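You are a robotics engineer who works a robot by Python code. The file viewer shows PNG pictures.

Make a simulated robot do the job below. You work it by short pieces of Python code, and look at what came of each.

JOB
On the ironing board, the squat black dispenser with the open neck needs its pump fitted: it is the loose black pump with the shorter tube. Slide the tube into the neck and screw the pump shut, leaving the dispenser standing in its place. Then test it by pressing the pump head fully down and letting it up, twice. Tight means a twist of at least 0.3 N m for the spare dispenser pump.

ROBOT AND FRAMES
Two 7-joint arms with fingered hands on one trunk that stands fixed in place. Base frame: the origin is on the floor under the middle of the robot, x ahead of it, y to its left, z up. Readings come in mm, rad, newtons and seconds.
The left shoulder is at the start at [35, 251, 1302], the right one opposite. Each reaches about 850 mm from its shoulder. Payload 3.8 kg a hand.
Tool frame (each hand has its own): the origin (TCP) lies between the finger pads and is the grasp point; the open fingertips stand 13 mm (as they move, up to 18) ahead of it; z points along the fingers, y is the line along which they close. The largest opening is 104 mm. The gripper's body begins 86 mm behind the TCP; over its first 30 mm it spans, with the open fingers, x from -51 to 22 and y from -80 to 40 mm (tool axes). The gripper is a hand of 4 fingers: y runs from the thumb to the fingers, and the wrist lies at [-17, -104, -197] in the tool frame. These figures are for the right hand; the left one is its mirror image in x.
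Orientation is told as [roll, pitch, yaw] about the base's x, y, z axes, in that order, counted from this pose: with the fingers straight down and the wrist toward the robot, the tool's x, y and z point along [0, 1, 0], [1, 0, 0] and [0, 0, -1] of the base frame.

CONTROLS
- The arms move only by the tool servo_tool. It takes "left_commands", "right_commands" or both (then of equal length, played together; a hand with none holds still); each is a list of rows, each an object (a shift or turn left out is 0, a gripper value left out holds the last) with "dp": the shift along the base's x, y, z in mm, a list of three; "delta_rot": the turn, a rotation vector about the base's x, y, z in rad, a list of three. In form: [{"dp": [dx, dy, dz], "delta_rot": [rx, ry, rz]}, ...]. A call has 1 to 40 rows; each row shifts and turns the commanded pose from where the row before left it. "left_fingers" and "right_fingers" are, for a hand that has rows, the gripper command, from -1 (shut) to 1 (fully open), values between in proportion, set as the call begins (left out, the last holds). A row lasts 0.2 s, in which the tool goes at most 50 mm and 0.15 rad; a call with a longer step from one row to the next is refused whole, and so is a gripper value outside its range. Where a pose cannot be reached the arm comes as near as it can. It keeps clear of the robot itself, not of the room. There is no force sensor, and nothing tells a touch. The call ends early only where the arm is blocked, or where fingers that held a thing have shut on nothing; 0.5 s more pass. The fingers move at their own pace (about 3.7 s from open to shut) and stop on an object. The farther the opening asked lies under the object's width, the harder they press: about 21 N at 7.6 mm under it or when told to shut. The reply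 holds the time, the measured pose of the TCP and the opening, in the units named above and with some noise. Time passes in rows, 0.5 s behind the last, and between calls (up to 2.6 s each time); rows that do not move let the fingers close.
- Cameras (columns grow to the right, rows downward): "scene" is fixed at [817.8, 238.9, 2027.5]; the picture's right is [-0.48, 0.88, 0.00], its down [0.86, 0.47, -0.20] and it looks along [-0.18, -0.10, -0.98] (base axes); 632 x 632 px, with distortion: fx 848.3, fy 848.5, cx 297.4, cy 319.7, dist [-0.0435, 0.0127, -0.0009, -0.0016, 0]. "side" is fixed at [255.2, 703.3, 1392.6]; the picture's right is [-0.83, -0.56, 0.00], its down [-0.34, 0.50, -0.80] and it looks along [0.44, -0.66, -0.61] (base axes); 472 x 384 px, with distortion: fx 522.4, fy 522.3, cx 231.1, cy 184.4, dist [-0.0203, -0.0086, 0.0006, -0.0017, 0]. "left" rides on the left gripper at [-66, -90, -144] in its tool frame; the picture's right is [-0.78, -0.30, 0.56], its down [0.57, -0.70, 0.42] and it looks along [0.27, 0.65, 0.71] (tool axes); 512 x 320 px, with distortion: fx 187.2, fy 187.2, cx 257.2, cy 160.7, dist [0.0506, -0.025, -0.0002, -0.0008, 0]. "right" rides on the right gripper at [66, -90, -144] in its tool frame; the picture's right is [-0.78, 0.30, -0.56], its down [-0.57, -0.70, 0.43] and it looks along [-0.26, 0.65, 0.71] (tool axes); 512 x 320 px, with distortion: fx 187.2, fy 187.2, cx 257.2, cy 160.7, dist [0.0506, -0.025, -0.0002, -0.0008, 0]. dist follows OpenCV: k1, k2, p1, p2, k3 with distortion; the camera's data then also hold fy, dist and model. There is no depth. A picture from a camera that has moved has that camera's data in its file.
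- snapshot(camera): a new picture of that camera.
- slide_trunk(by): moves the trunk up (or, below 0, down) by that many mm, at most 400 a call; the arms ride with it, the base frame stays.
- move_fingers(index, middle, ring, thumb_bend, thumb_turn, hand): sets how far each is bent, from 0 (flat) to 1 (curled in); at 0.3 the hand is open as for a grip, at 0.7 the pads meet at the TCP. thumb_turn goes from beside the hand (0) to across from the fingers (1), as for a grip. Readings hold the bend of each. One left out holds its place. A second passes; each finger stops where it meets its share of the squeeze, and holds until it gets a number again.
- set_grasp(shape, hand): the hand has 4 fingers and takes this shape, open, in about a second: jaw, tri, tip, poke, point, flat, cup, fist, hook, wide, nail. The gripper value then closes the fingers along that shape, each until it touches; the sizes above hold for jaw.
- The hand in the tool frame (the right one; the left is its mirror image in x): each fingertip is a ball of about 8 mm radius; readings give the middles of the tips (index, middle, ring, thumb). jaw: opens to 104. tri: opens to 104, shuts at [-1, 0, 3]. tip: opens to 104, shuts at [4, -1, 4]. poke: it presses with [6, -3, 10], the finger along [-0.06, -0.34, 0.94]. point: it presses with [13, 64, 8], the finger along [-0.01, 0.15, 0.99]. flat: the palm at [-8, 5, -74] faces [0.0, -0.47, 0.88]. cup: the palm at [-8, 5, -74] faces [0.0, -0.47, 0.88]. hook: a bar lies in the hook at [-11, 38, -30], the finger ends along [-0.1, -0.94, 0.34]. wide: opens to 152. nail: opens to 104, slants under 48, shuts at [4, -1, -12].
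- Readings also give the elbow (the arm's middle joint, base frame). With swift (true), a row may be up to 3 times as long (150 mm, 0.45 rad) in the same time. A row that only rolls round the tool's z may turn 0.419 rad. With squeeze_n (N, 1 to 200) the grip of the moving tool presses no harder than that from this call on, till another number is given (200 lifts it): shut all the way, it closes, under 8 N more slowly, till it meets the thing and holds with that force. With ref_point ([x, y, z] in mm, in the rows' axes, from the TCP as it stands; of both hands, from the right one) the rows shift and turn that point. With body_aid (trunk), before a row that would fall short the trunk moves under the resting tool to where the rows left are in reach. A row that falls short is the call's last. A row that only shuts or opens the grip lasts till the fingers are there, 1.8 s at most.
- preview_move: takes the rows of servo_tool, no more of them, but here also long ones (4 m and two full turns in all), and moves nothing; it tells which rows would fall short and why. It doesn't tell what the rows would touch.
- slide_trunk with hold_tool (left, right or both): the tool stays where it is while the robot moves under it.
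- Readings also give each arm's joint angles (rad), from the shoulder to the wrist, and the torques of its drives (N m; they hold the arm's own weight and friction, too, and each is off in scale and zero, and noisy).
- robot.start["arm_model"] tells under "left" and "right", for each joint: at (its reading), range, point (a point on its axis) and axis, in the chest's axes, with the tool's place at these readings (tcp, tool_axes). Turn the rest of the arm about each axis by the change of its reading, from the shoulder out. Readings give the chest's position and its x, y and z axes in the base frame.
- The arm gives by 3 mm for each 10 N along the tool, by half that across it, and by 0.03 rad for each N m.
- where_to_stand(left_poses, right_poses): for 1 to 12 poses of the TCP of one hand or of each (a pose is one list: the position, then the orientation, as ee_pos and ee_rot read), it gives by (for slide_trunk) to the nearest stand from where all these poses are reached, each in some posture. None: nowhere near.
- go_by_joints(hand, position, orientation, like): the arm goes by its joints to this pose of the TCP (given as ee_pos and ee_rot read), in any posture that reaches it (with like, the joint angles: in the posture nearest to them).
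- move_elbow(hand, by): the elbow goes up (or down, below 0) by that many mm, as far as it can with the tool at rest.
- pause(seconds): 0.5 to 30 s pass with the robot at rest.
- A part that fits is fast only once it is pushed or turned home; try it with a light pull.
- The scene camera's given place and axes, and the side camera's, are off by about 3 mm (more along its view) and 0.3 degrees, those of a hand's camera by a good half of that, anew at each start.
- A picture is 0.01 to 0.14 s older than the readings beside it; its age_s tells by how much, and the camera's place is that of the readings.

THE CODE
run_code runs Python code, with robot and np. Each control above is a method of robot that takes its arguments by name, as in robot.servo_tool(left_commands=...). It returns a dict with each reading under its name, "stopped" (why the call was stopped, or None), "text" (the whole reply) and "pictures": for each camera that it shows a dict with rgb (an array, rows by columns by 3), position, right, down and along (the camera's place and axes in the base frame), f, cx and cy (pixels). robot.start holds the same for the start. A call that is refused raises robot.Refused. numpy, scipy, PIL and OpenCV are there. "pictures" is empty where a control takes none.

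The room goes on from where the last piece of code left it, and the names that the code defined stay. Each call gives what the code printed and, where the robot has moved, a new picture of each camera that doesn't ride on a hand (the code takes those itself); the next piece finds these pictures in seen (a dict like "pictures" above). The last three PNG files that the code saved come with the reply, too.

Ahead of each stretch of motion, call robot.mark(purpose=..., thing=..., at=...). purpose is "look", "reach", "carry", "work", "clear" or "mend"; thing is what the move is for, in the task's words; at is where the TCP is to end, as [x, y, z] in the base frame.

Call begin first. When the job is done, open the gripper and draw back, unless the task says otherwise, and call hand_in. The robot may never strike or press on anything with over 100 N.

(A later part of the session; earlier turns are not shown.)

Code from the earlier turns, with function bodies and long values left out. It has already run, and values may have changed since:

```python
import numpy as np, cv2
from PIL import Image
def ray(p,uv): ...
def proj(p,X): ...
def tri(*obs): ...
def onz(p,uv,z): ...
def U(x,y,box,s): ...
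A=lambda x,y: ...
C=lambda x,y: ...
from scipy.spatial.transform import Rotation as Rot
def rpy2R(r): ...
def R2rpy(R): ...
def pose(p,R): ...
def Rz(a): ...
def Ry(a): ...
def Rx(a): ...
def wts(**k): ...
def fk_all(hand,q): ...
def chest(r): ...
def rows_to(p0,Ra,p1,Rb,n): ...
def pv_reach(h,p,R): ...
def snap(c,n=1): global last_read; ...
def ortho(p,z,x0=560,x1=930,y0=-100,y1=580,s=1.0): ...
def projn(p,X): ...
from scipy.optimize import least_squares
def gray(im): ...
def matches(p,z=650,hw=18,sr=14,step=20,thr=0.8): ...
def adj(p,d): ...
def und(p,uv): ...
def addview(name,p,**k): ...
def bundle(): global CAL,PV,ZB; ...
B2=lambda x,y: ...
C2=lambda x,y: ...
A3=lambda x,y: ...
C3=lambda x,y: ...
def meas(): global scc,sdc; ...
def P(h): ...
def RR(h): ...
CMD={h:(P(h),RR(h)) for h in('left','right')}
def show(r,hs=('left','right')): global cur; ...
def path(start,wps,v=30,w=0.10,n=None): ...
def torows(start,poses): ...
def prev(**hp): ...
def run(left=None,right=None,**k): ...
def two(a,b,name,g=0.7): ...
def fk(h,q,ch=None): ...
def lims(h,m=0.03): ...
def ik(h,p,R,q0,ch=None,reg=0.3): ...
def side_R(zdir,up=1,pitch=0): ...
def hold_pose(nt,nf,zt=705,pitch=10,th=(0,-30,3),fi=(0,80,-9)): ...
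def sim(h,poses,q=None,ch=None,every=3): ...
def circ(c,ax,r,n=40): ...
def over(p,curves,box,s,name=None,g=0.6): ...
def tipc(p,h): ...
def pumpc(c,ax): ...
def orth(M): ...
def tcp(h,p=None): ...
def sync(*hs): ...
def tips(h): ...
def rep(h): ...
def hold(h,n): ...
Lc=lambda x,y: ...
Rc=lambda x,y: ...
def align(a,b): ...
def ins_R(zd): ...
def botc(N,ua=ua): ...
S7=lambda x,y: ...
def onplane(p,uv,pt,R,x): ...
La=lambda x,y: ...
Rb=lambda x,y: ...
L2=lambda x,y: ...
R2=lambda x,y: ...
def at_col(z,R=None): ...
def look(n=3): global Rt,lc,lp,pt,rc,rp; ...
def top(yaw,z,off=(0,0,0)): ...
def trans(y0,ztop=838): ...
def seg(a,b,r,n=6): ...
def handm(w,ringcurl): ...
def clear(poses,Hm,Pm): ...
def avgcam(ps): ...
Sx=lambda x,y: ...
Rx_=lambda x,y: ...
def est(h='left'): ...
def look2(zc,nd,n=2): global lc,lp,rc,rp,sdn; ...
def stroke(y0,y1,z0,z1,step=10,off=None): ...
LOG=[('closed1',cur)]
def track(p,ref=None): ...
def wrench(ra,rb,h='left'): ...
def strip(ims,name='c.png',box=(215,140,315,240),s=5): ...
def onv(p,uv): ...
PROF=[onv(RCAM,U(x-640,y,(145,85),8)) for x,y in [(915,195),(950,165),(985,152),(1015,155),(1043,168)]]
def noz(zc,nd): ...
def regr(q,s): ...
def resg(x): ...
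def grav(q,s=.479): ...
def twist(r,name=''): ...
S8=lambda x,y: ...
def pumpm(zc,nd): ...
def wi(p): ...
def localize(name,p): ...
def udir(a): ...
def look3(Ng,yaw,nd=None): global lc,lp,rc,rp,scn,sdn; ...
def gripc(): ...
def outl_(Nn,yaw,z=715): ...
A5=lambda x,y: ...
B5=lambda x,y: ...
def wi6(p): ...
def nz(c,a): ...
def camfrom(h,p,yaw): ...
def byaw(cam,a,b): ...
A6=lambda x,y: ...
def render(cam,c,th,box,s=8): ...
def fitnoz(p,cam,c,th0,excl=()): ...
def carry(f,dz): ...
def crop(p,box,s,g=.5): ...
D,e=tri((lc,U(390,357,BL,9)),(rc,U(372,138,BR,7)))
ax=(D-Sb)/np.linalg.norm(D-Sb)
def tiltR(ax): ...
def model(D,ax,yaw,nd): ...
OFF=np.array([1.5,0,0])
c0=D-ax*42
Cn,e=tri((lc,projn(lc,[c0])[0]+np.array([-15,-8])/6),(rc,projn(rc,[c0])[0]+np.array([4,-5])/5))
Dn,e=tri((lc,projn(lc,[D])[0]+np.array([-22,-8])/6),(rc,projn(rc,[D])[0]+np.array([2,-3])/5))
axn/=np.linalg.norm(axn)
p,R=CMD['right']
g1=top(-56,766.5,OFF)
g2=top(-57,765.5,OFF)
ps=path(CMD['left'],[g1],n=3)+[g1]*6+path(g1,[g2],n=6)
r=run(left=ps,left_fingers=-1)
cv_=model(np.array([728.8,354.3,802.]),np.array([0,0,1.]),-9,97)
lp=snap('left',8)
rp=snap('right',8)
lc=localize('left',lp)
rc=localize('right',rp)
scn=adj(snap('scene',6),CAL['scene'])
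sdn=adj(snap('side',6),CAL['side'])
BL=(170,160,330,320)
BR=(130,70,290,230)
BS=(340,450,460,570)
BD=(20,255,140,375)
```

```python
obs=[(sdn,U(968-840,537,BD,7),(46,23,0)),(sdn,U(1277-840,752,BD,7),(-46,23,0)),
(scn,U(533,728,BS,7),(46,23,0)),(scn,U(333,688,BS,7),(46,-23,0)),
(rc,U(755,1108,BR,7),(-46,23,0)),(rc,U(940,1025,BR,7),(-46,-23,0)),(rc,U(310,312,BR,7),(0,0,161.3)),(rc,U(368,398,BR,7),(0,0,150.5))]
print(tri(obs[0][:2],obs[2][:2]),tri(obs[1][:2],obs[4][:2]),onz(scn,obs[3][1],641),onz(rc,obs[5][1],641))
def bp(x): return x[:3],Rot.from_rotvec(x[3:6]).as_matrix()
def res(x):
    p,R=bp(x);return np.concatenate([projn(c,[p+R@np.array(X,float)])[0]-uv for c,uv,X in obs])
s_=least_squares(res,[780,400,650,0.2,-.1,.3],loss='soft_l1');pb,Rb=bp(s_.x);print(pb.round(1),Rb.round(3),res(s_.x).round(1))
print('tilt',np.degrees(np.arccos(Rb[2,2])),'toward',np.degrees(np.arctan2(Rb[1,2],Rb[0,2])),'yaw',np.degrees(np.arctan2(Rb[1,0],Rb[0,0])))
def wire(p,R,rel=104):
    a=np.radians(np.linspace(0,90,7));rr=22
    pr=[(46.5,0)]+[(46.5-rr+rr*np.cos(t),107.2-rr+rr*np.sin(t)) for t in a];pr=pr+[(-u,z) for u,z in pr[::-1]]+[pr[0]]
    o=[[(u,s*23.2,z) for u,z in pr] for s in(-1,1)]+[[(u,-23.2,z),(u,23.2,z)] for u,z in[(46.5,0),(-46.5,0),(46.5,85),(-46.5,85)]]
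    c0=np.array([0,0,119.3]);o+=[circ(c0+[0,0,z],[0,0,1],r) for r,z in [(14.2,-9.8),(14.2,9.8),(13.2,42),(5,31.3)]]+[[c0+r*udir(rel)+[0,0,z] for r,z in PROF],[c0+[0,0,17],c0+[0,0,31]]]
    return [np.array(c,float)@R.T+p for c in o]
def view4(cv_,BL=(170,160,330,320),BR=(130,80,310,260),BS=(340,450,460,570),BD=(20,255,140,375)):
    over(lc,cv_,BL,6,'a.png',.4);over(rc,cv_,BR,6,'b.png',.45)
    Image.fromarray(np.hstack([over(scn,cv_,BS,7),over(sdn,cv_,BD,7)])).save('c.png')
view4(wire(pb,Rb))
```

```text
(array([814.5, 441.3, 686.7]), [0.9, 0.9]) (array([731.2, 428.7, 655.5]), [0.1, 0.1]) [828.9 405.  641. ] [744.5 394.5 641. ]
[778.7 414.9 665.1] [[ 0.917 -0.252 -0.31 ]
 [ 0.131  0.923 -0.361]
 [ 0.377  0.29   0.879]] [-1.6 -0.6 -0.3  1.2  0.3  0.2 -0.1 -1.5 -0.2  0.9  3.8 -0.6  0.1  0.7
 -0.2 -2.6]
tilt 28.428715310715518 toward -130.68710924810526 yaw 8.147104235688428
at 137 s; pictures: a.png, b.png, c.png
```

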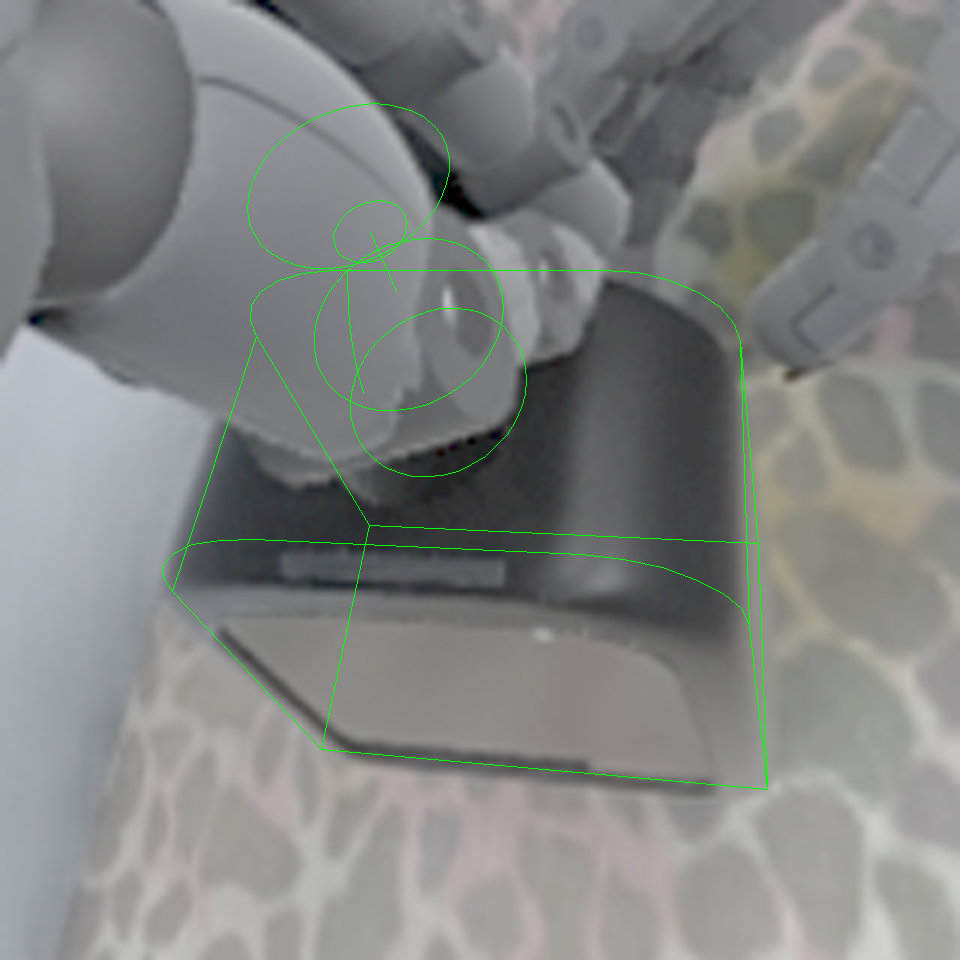

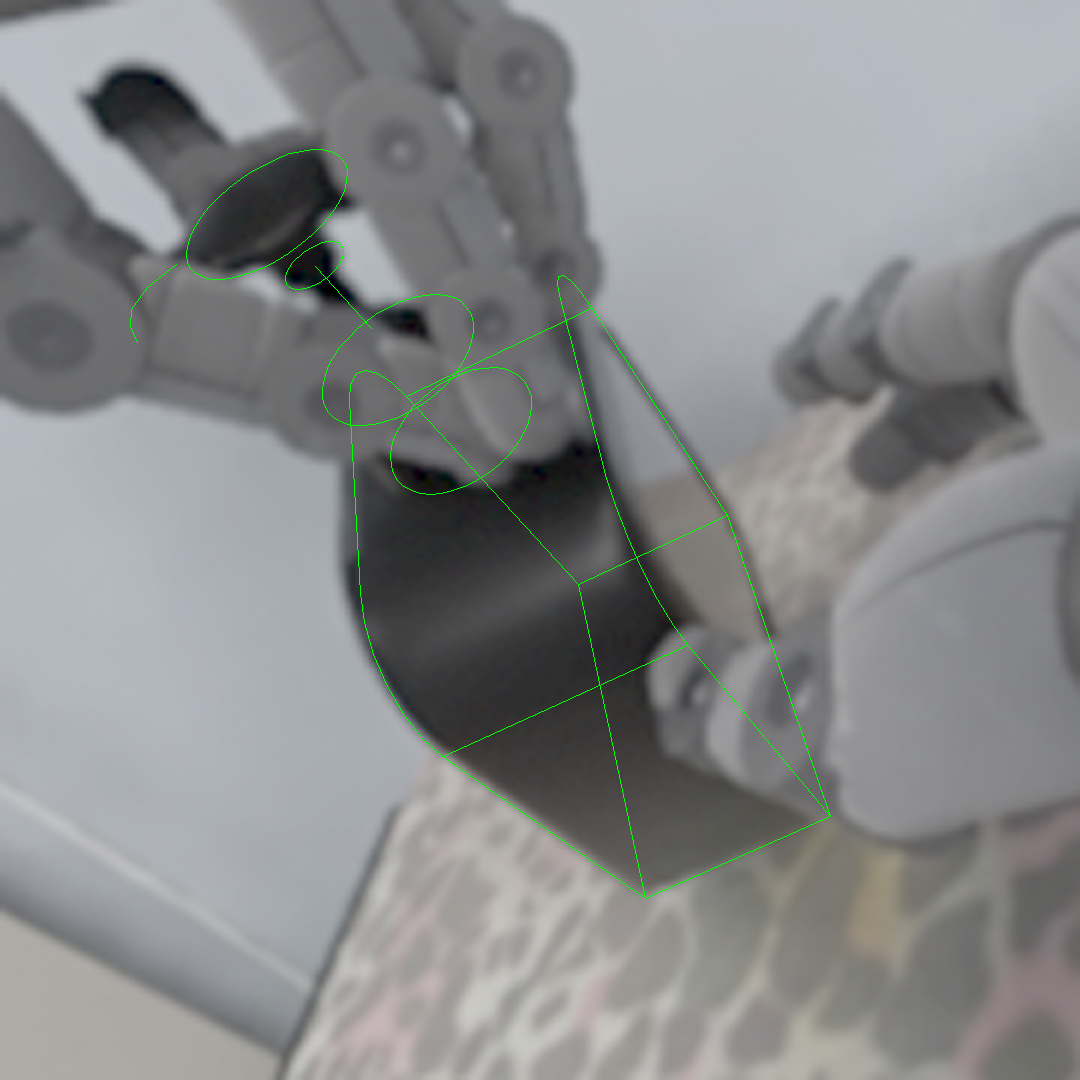

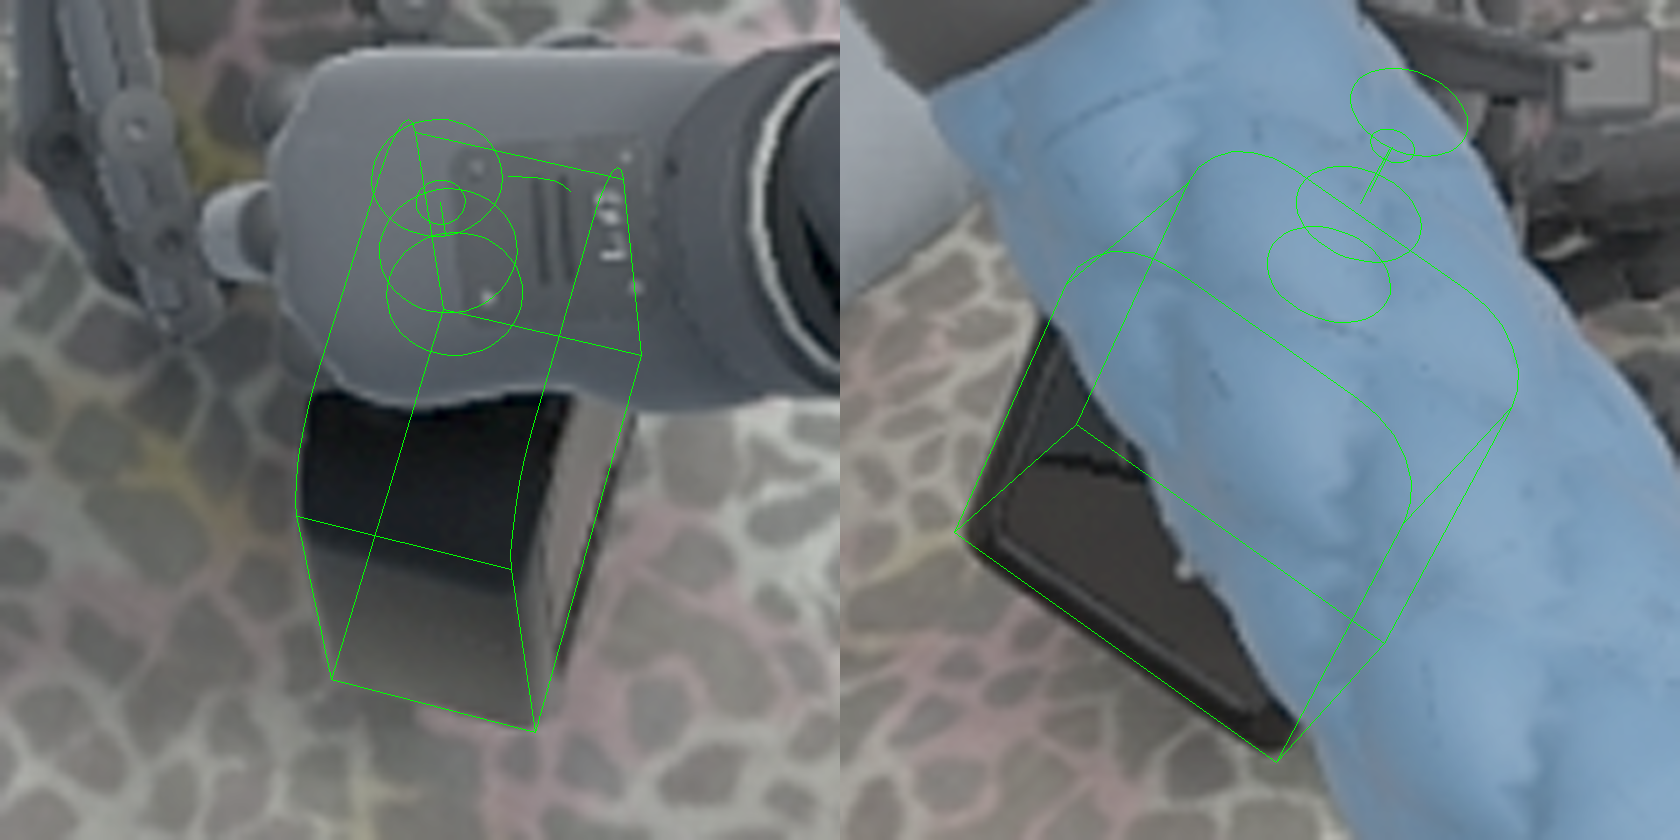

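```python
BL=(170,160,330,320);BR=(130,70,290,230)
pl_,Rl_=tcp('left');pl_=np.array([727.7,352.8,765.0])
def ontx(cam,uv,x):
    o,d=ray(cam,uv);o=Rl_.T@(o-pl_);d=Rl_.T@d;return (o+d*(x-o[0])/d[0]).round(1)
for n_,uv,x in [('iPIP',(467,243),-21),('iDIP',(570,445),-17),('mPIP',(608,153),2),('mDIP',(645,383),3),('tMCP',(55,463),-10),('tIP',(383,537),-7)]: print(n_,ontx(rc,U(*uv,BR,7),x))
obs=[(sdn,U(958-840,537,BD,7),(1,1,0)),(sdn,U(1280-840,762,BD,7),(-1,1,0)),
(scn,U(538,731,BS,7),(1,1,0)),(scn,U(331,690,BS,7),(1,-1,0)),
(rc,U(755,1110,BR,7),(-1,1,0)),(rc,U(955,1020,BR,7),(-1,-1,0)),(rc,U(310,312,BR,7),(0,0,161.3)),(rc,U(368,398,BR,7),(0,0,150.5)),
(lc,U(896,935,BL,7),(-1,1,0)),(lc,U(385,885,BL,7),(1,1,0)),(lc,U(457,672,BL,7),(0,1,107))]
def res(x):
    p,R=bp(x);sc_=np.array([x[6],x[7],1]);return np.r_[np.concatenate([projn(c,[p+R@(np.array(X,float)*sc_)])[0]-uv for c,uv,X in obs]),(x[6]-46.5)/1,(x[7]-24)/1.5]
s_=least_squares(res,np.r_[s_.x[:6],46,24],loss='soft_l1');pb,Rb=bp(s_.x);print(pb.round(1),Rb.round(3),s_.x[6:],res(s_.x).round(1))
K=pb+Rb@[-45,-23,0];print('corner',K.round(1),'tilt',np.degrees(np.arccos(Rb[2,2])),'yaw',np.degrees(np.arctan2(Rb[1,0],Rb[0,0])))
for n_,X in [('disc',(0,0,161.3)),('collar top',(0,0,129)),('collar',(0,0,119.3)),('nozzle',26.5*udir(104)+[0,0,155.6])]: print(n_,(Rl_.T@(pb+Rb@np.array(X)-pl_)).round(1))
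yw,pt,rl=Rot.from_matrix(Rb).as_euler('ZYX',degrees=True);print(yw,pt,rl)
def rigid(y_,p_,r_):
    Q=Rot.from_euler('ZYX',[y_,p_,r_],degrees=True).as_matrix()@Rb.T;return (K+Q@(CMD['left'][0]-K),Q@CMD['left'][1])
for dy in (0,10):
    wps=[rigid(yw+dy*a,pt*(1-b),rl*(1-a)) for a,b in [(.3,.02),(.6,.1),(.85,.28),(.97,.55),(1,.8),(1,.95)]]
    ps=path(CMD['left'],wps,v=6,w=.04);print(len(ps),ps[-1][0].round(1));prev(left=ps)
view4(wire(pb,Rb))
```

```text
iPIP [-21.   15.7 -35.2]
iDIP [-17.    7.1 -11.9]
mPIP [  2.   38.4 -30.9]
mDIP [ 3.  20.6 -7.6]
tMCP [-10.  -32.6 -49. ]
tIP [ -7.  -16.7 -19. ]
[779.4 416.2 662.8] [[ 0.927 -0.244 -0.284]
 [ 0.139  0.929 -0.344]
 [ 0.347  0.279  0.895]] [45.99247948 23.40539555] [-1.2  1.4 -1.4  0.7  0.   1.   0.3 -1.  -0.4  1.2  1.8  0.4 -0.2  1.
 -0.6 -2.5 -0.5 -1.  -0.2 -0.2  0.1 -1.2 -0.5 -0.4]
corner [743.3 388.6 640.7] tilt 26.46351951838562 yaw 8.509572760609256
disc [  9.2  -3.3 -42.2]
collar top [ 23.   -7.7 -13.4]
collar [27.1 -9.1 -4.7]
nozzle [ 13.8 -30.  -42.2]
8.509572760609256 -20.31099851871029 17.336472785478787
16 [763.7 397.8 769.4]
16 [761.8 401.2 769.4]
at 137 s; pictures: scene, side, a.png, b.png, c.png
```

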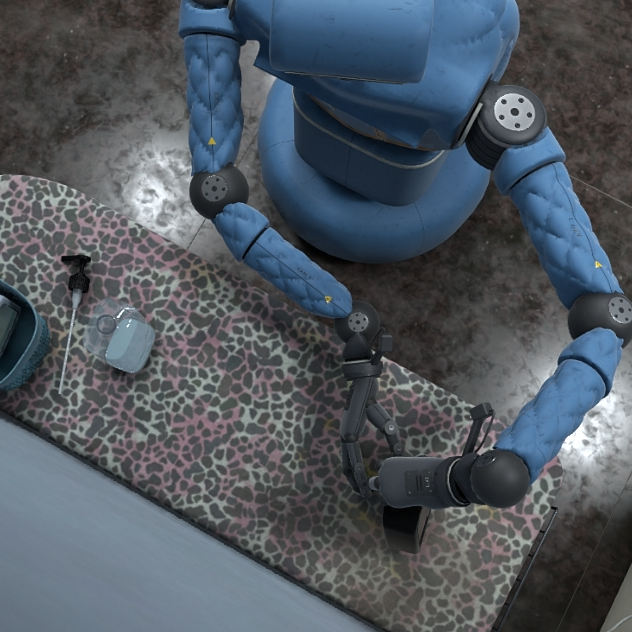

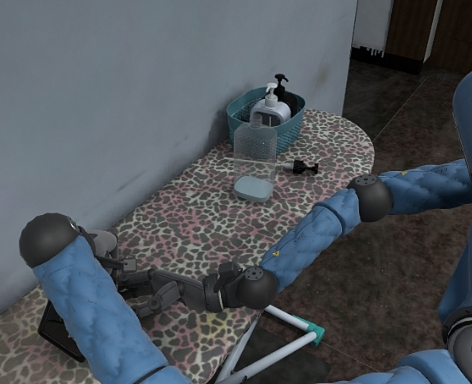

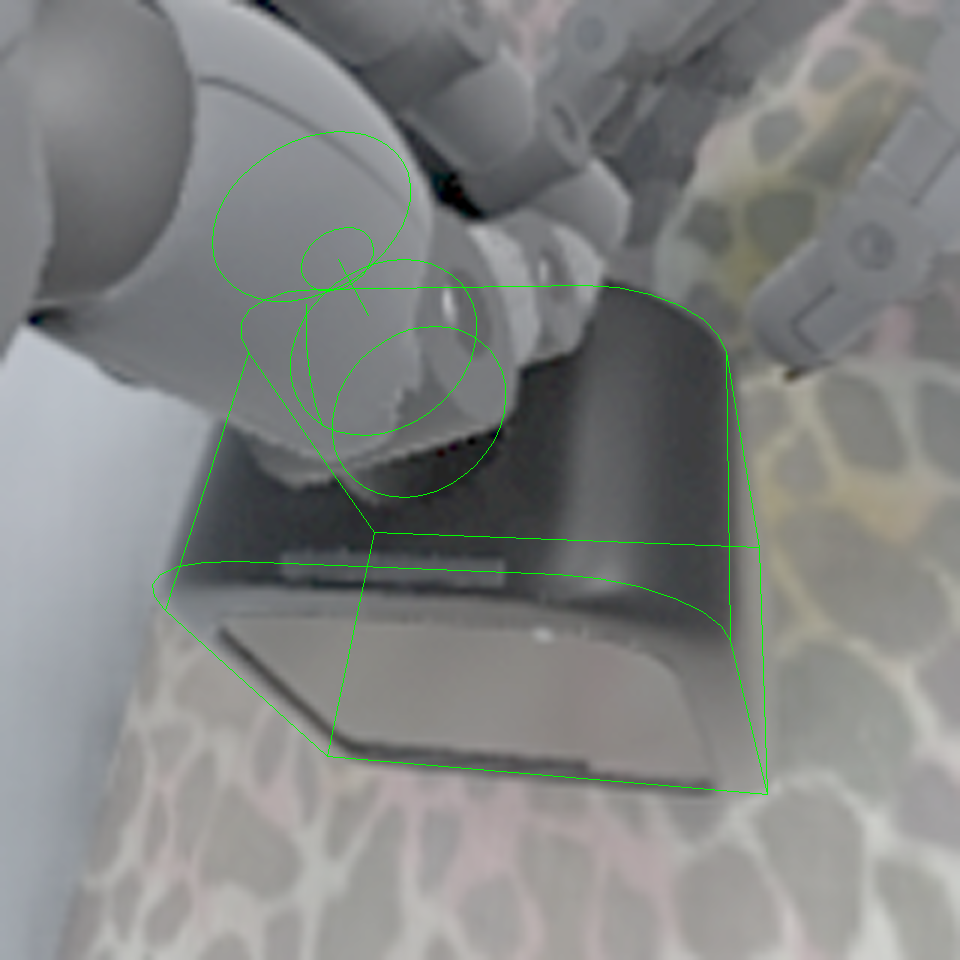

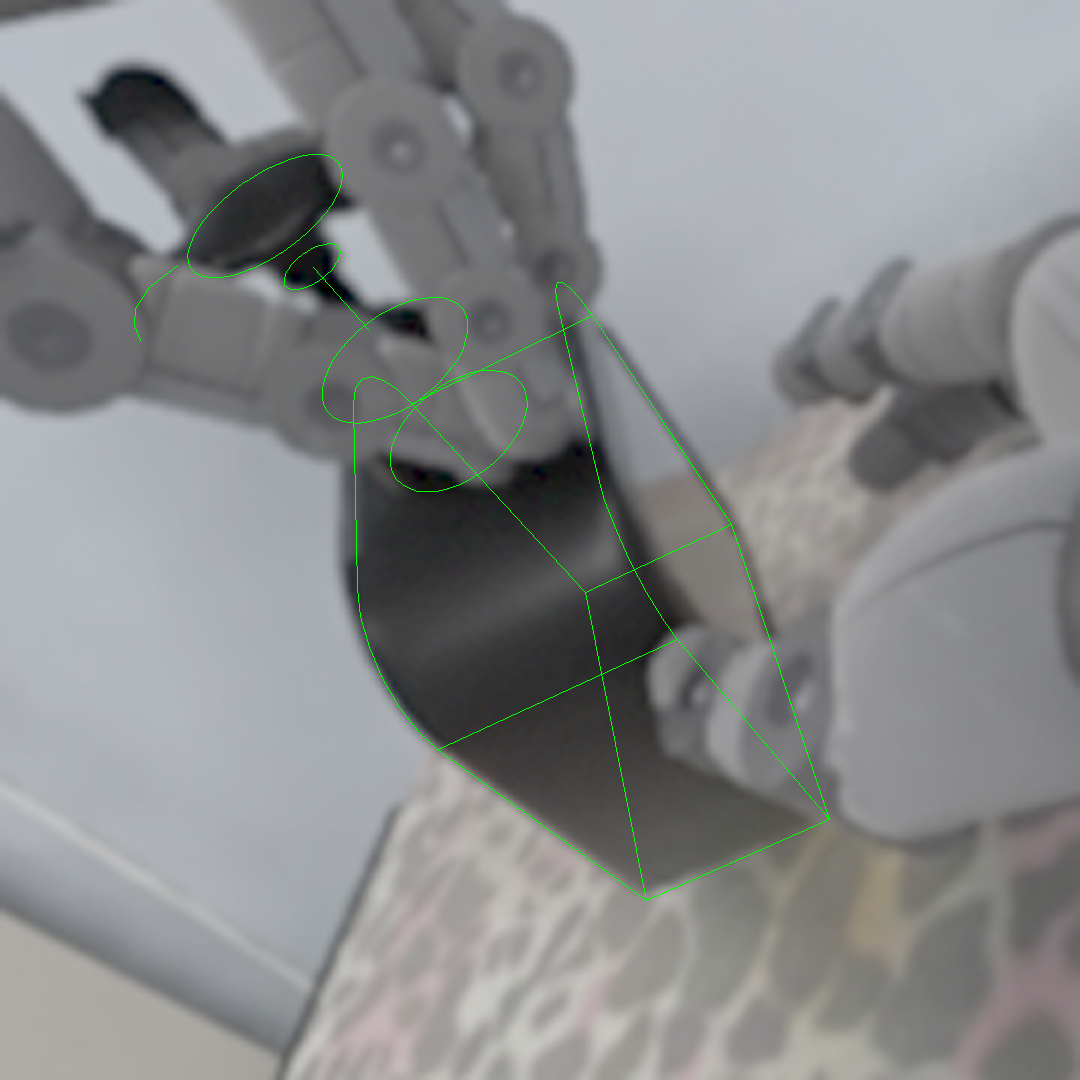

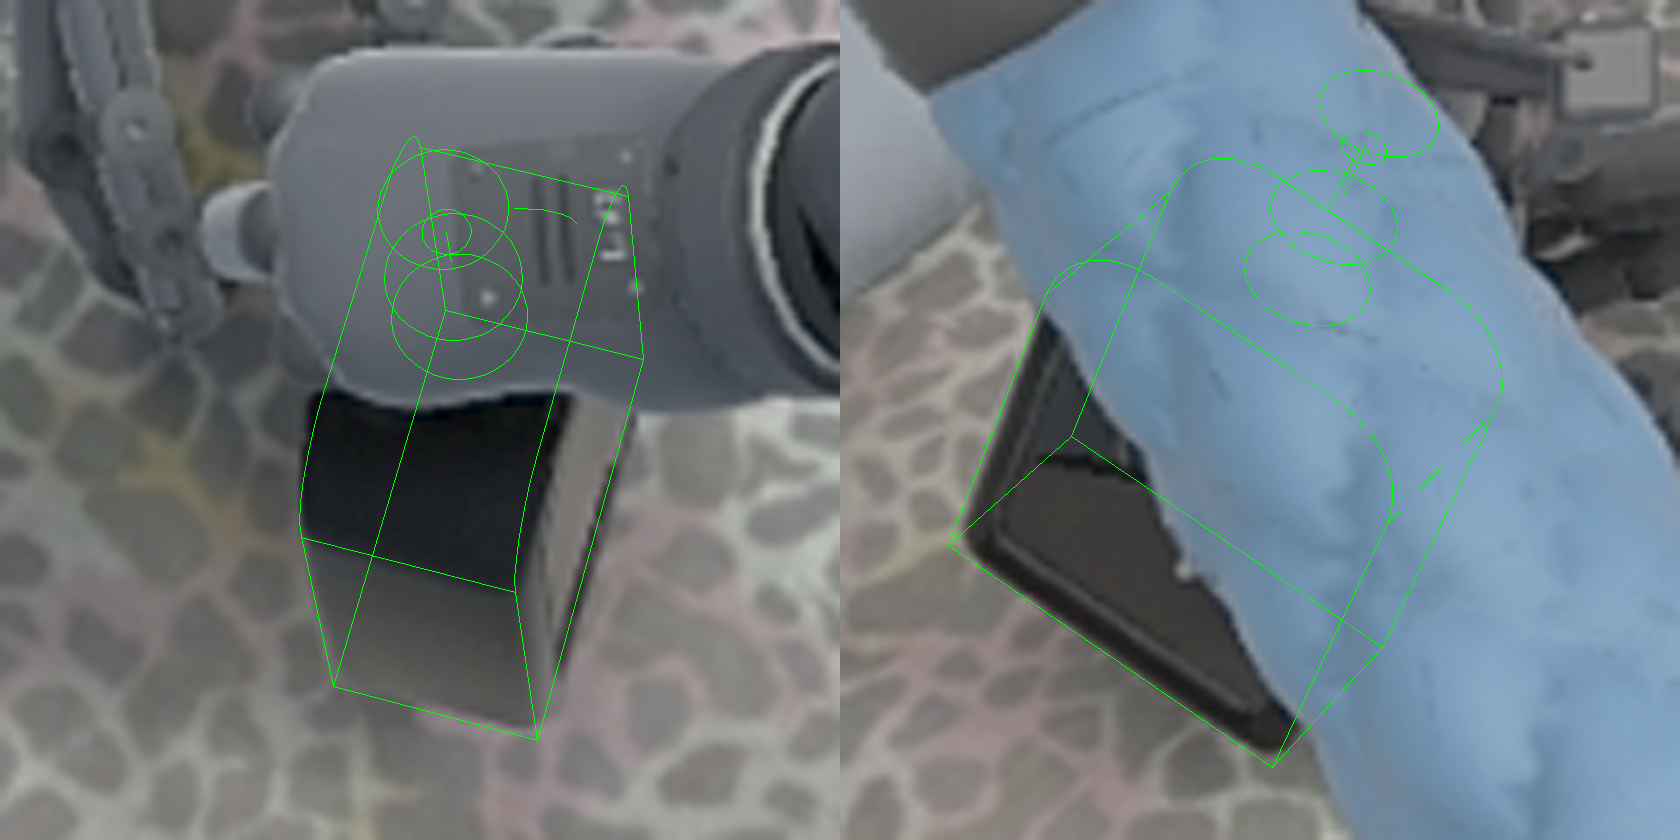

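```python
pt,rl=-21.0,17.6
def rigid2(a,b,dy=0,dz=2.0):
    Rs=Rot.from_euler('ZYX',[yw,pt,rl],degrees=True).as_matrix()
    Q=Rot.from_euler('ZYX',[yw+dy*a,pt*(1-b),rl*(1-a)],degrees=True).as_matrix()@Rs.T;return (K+Q@(CMD['left'][0]-K)-[0,0,dz*min(1,2*a)],Q@CMD['left'][1])
for dy in (0,10):
    wps=[rigid2(a,b,dy) for a,b in [(.3,.1),(.6,.25),(.85,.45),(.97,.65),(1,.85),(1,1)]]
    ps=path(CMD['left'],wps,v=5,w=.033);print(len(ps),ps[-1][0].round(1),(ps[-1][0]+ps[-1][1]@[17,-104,-197]).round());print(prev(left=ps))
```

```text
18 [767.4 398.9 766.6] [789. 559. 921.]
left hand would fall short: row 13, 14, 15, 16, 17 (row 13: the arm is stretched; short by 5.0 mm and 0.035 rad; no clear posture reaches the last pose from here; it does with the tool turned by [0.262, -0.436, 0.07] rad about the base axes; with body_aid the robot looks for a place from which the rows are in reach)
left fingertips at the last pose, as now bent (base frame): [[760.0, 393.0, 767.0], [778.0, 398.0, 763.0], [808.0, 436.0, 811.0], [765.0, 404.0, 766.0]]
18 [765.2 402.9 766.6] [758. 565. 921.]
left hand would fall short: row 15, 16, 17 (row 15: the arm is stretched; short by 4.0 mm and 0.017 rad; no clear posture reaches the last pose from here; it does with the tool turned by [0.349, -0.384, 0.07] rad about the base axes; with body_aid the robot looks for a place from which the rows are in reach)
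left fingertips at the last pose, as now bent (base frame): [[759.0, 396.0, 767.0], [776.0, 404.0, 763.0], [799.0, 447.0, 811.0], [762.0, 407.0, 766.0]]
at 137 s; pictures: scene, side
```

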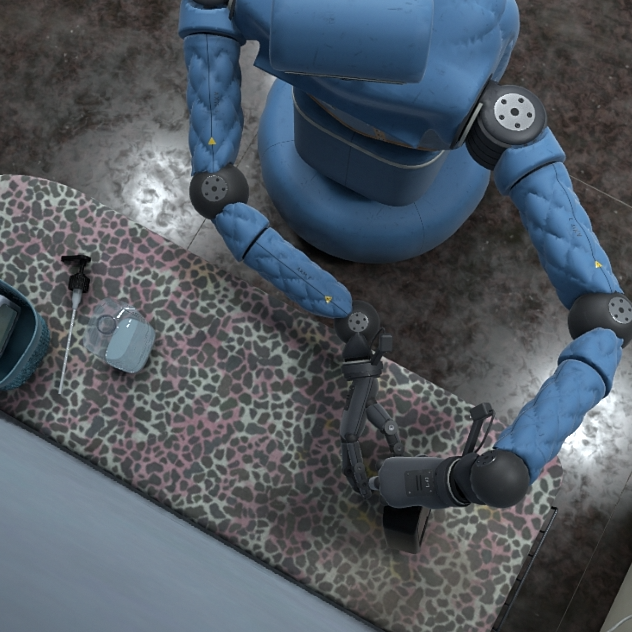

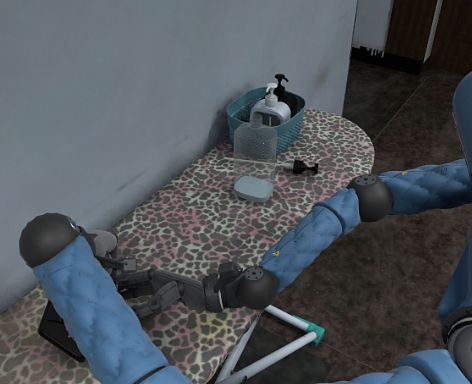

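```python
for bend_ in (.45,.4,.35,.3,.2):
    wps=[rigid2(a,b*bend_,0) for a,b in [(.3,.2),(.6,.5),(.85,.8),(1,1)]]
    ps=path(CMD['left'],wps,v=4,w=.027);t_=prev(left=ps);print(bend_,len(ps),t_[:150])
    if t_.startswith('every'): break
assert t_.startswith('every')
robot.mark(purpose='mend',thing='squat black dispenser',at=ps[-1][0].tolist())
r=run(left=ps);LOG.append(('m8a',r));twist(r)
def cams(n=6):
    global lp,rp,lc,rc,scn,sdn
    lp=snap('left',n);rp=snap('right',n);lc=localize('left',lp);rc=localize('right',rp)
    scn=adj(snap('scene',4),CAL['scene']);sdn=adj(snap('side',4),CAL['side'])
cams()
R1=Rot.from_euler('ZYX',[yw,pt*(1-bend_),0],degrees=True).as_matrix();p1=K-R1@[-45,-23,0]
view4(wire(p1,R1),BS=(360,460,480,580),BD=(0,255,120,375))
```

```text
0.45 15 every row is in reach
left fingertips at the last pose, as now bent (base frame): [[735.0, 389.0, 769.0], [753.0, 394.0, 768.0], [773.0, 431.0, 822.0]
t 140.7 stopped None
left [742.2, 396.5, 770.8] [-15.5 -11.9 -60.6] w 0.3 q [2.145, 0.714, -1.183, 0.463, 2.108, -1.759, -1.07] elbow [454.9, 441.0, 873.1] 
   bend [0.71, 0.71, 1.0, 0.71, 1.0] tips [[-6.8, 3.5, 3.8], [11.1, 6.3, 0.9], [30.4, -3.5, -63.5], [2.1, -3.5, -0.3]] tq [14.96, -0.49, 6.01, 1.63, 1.46, 0.22, 0.05]
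chest [182.7, 3.6, 848.7] [0.4782, 0.0018, 0.8782] [0.0, 756.0]
  * left joints allow a turn about the tool's z of [0.0, -2.967]
left err [0.7 1.5 1.7] [-0.04  0.29 -0.31]
 d [-0.23  0.54  0.02  0.1   0.28  0.14 -0.  ] F tool [ 0.1  0.3 -0.5] T [-0.116 -0.007  0.013] sd Tz 0.033
left 185 [ 0.8 -0.3  0.6  0.   0.1  1.7] tcp [742.5 394.3 768.7]
right 54 [-0.1  0.9  0.5 -1.2  1.4  1. ] tcp [705.3 350.4 706.5]
at 141 s; pictures: scene, side, a.png, b.png, c.png
```

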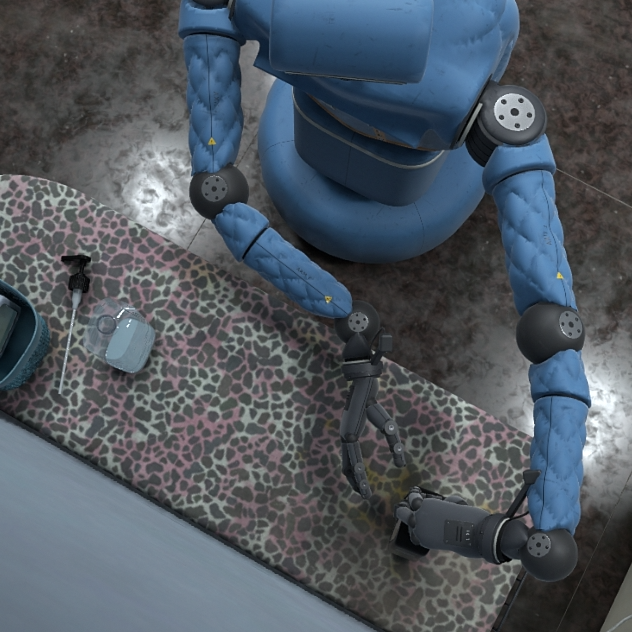

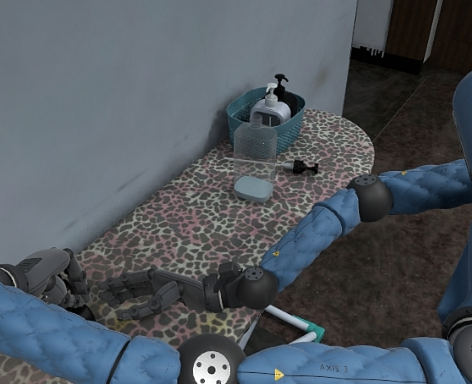

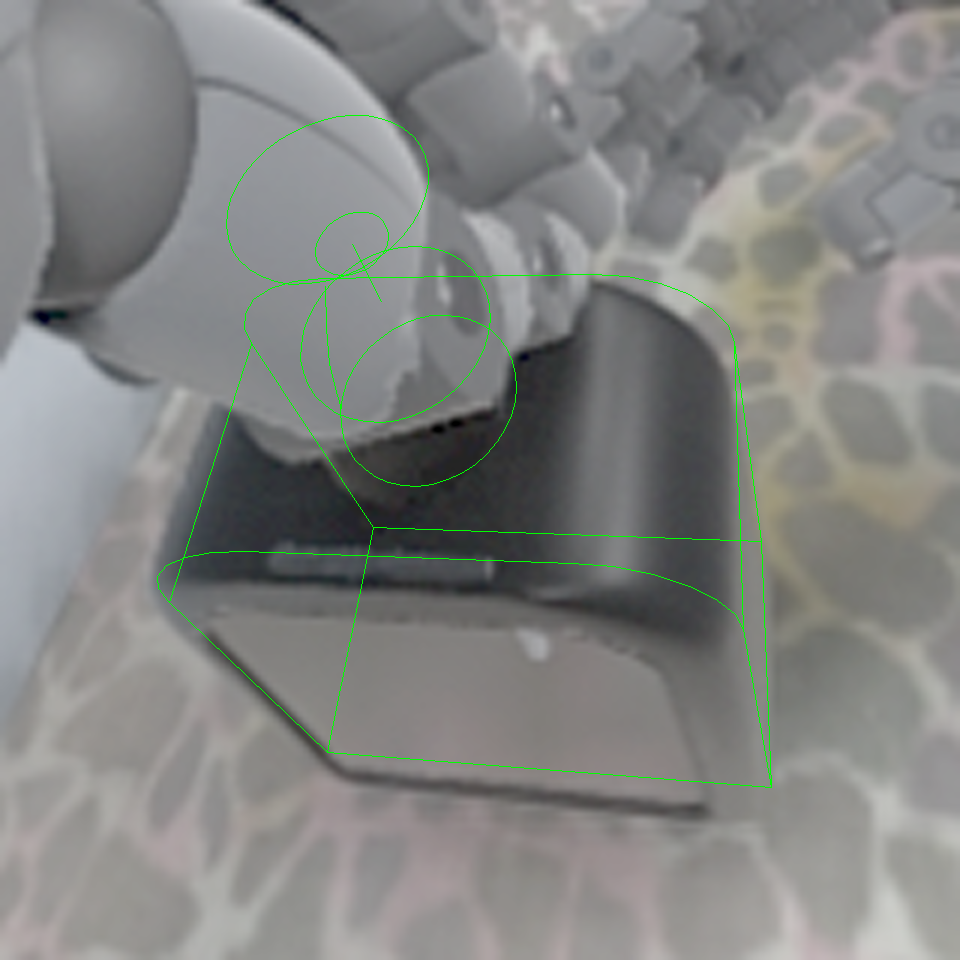

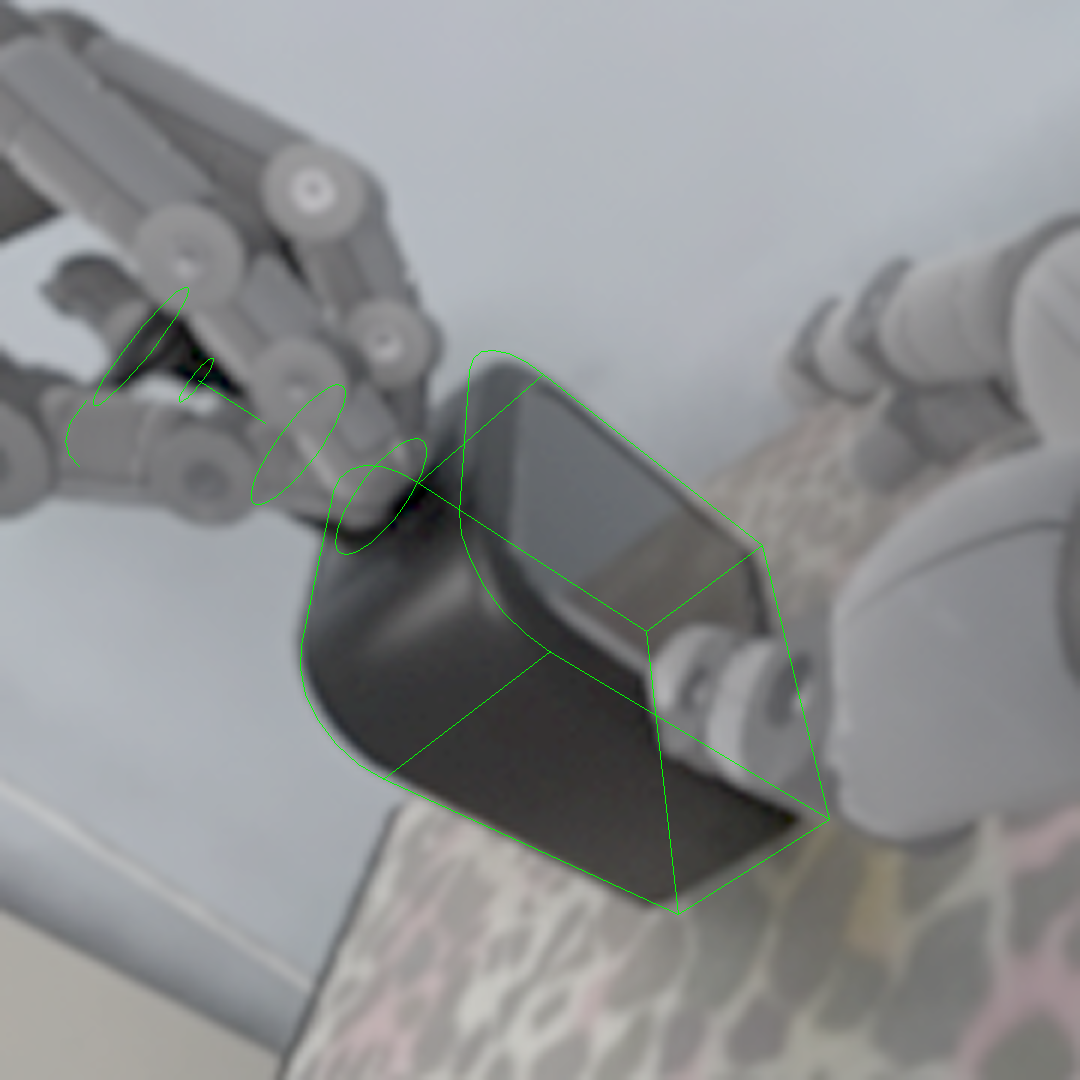

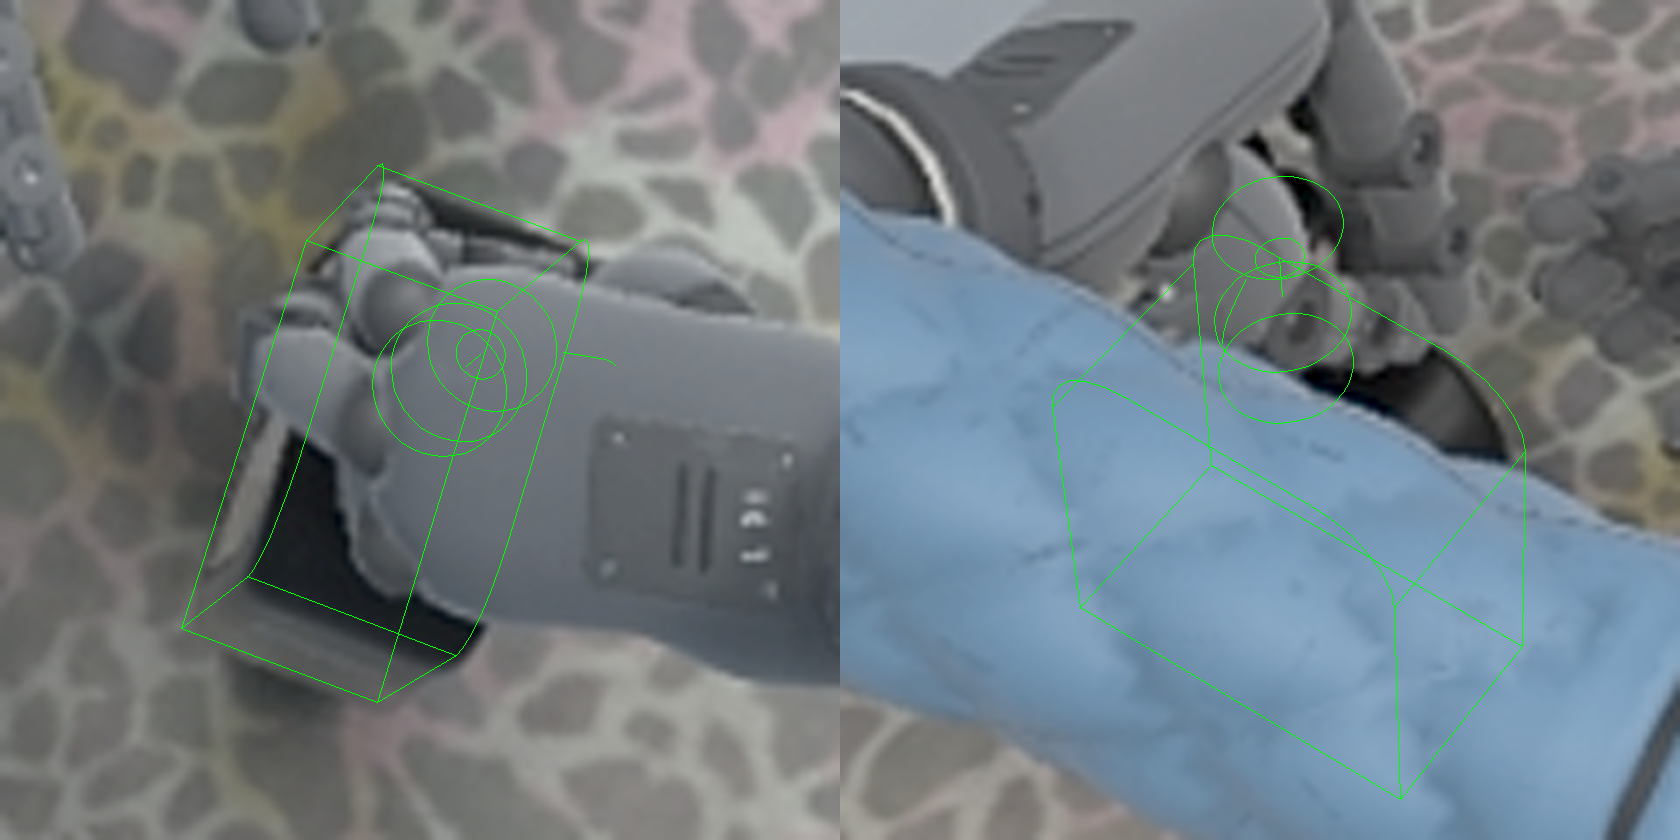

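```python
robot.mark(purpose='mend',thing='squat black dispenser',at=CMD['left'][0].tolist())
r=run(left=hold('left',9),left_fingers=0.15);LOG.append(('m8b',r));twist(r)
cams()
view4(wire(p1,R1),BS=(360,460,480,580),BD=(0,255,120,375))
```

```text
t 144.3 stopped None
left [741.4, 395.1, 771.3] [-15.4 -11.9 -60.6] w 59.0 q [2.131, 0.738, -1.178, 0.518, 2.115, -1.744, -1.047] elbow [450.4, 450.4, 870.9] 
   bend [0.47, 0.47, 0.95, 0.47, 0.99] tips [[-9.6, 37.5, 3.5], [10.6, 38.0, 3.8], [30.2, -6.6, -55.0], [0.3, -38.4, 3.4]] tq [14.89, -0.9, 6.25, 1.43, 1.36, 0.23, 0.1]
chest [182.6, 3.6, 848.8] [0.4781, 0.0018, 0.8783] [0.0, 756.0]
  * left joints allow a turn about the tool's z of [0.0, -2.967]
left err [-0.1  0.1  2.2] [ 0.02  0.19 -0.28]
 d [-0.18  0.01 -0.04 -0.05  0.18  0.13  0.05] F tool [ 0.   0.6 -0. ] T [-0.071 -0.006 -0.049] sd Tz 0.033
left 175 [ 0.3 -1.8  1.2  0.3 -0.7 -1.2] tcp [740.5 393.3 768.1]
right 61 [-0.2  1.   0.5 -1.1  1.5  0.9] tcp [705.3 350.4 706.5]
at 144 s; pictures: scene, side, a.png, b.png, c.png
```

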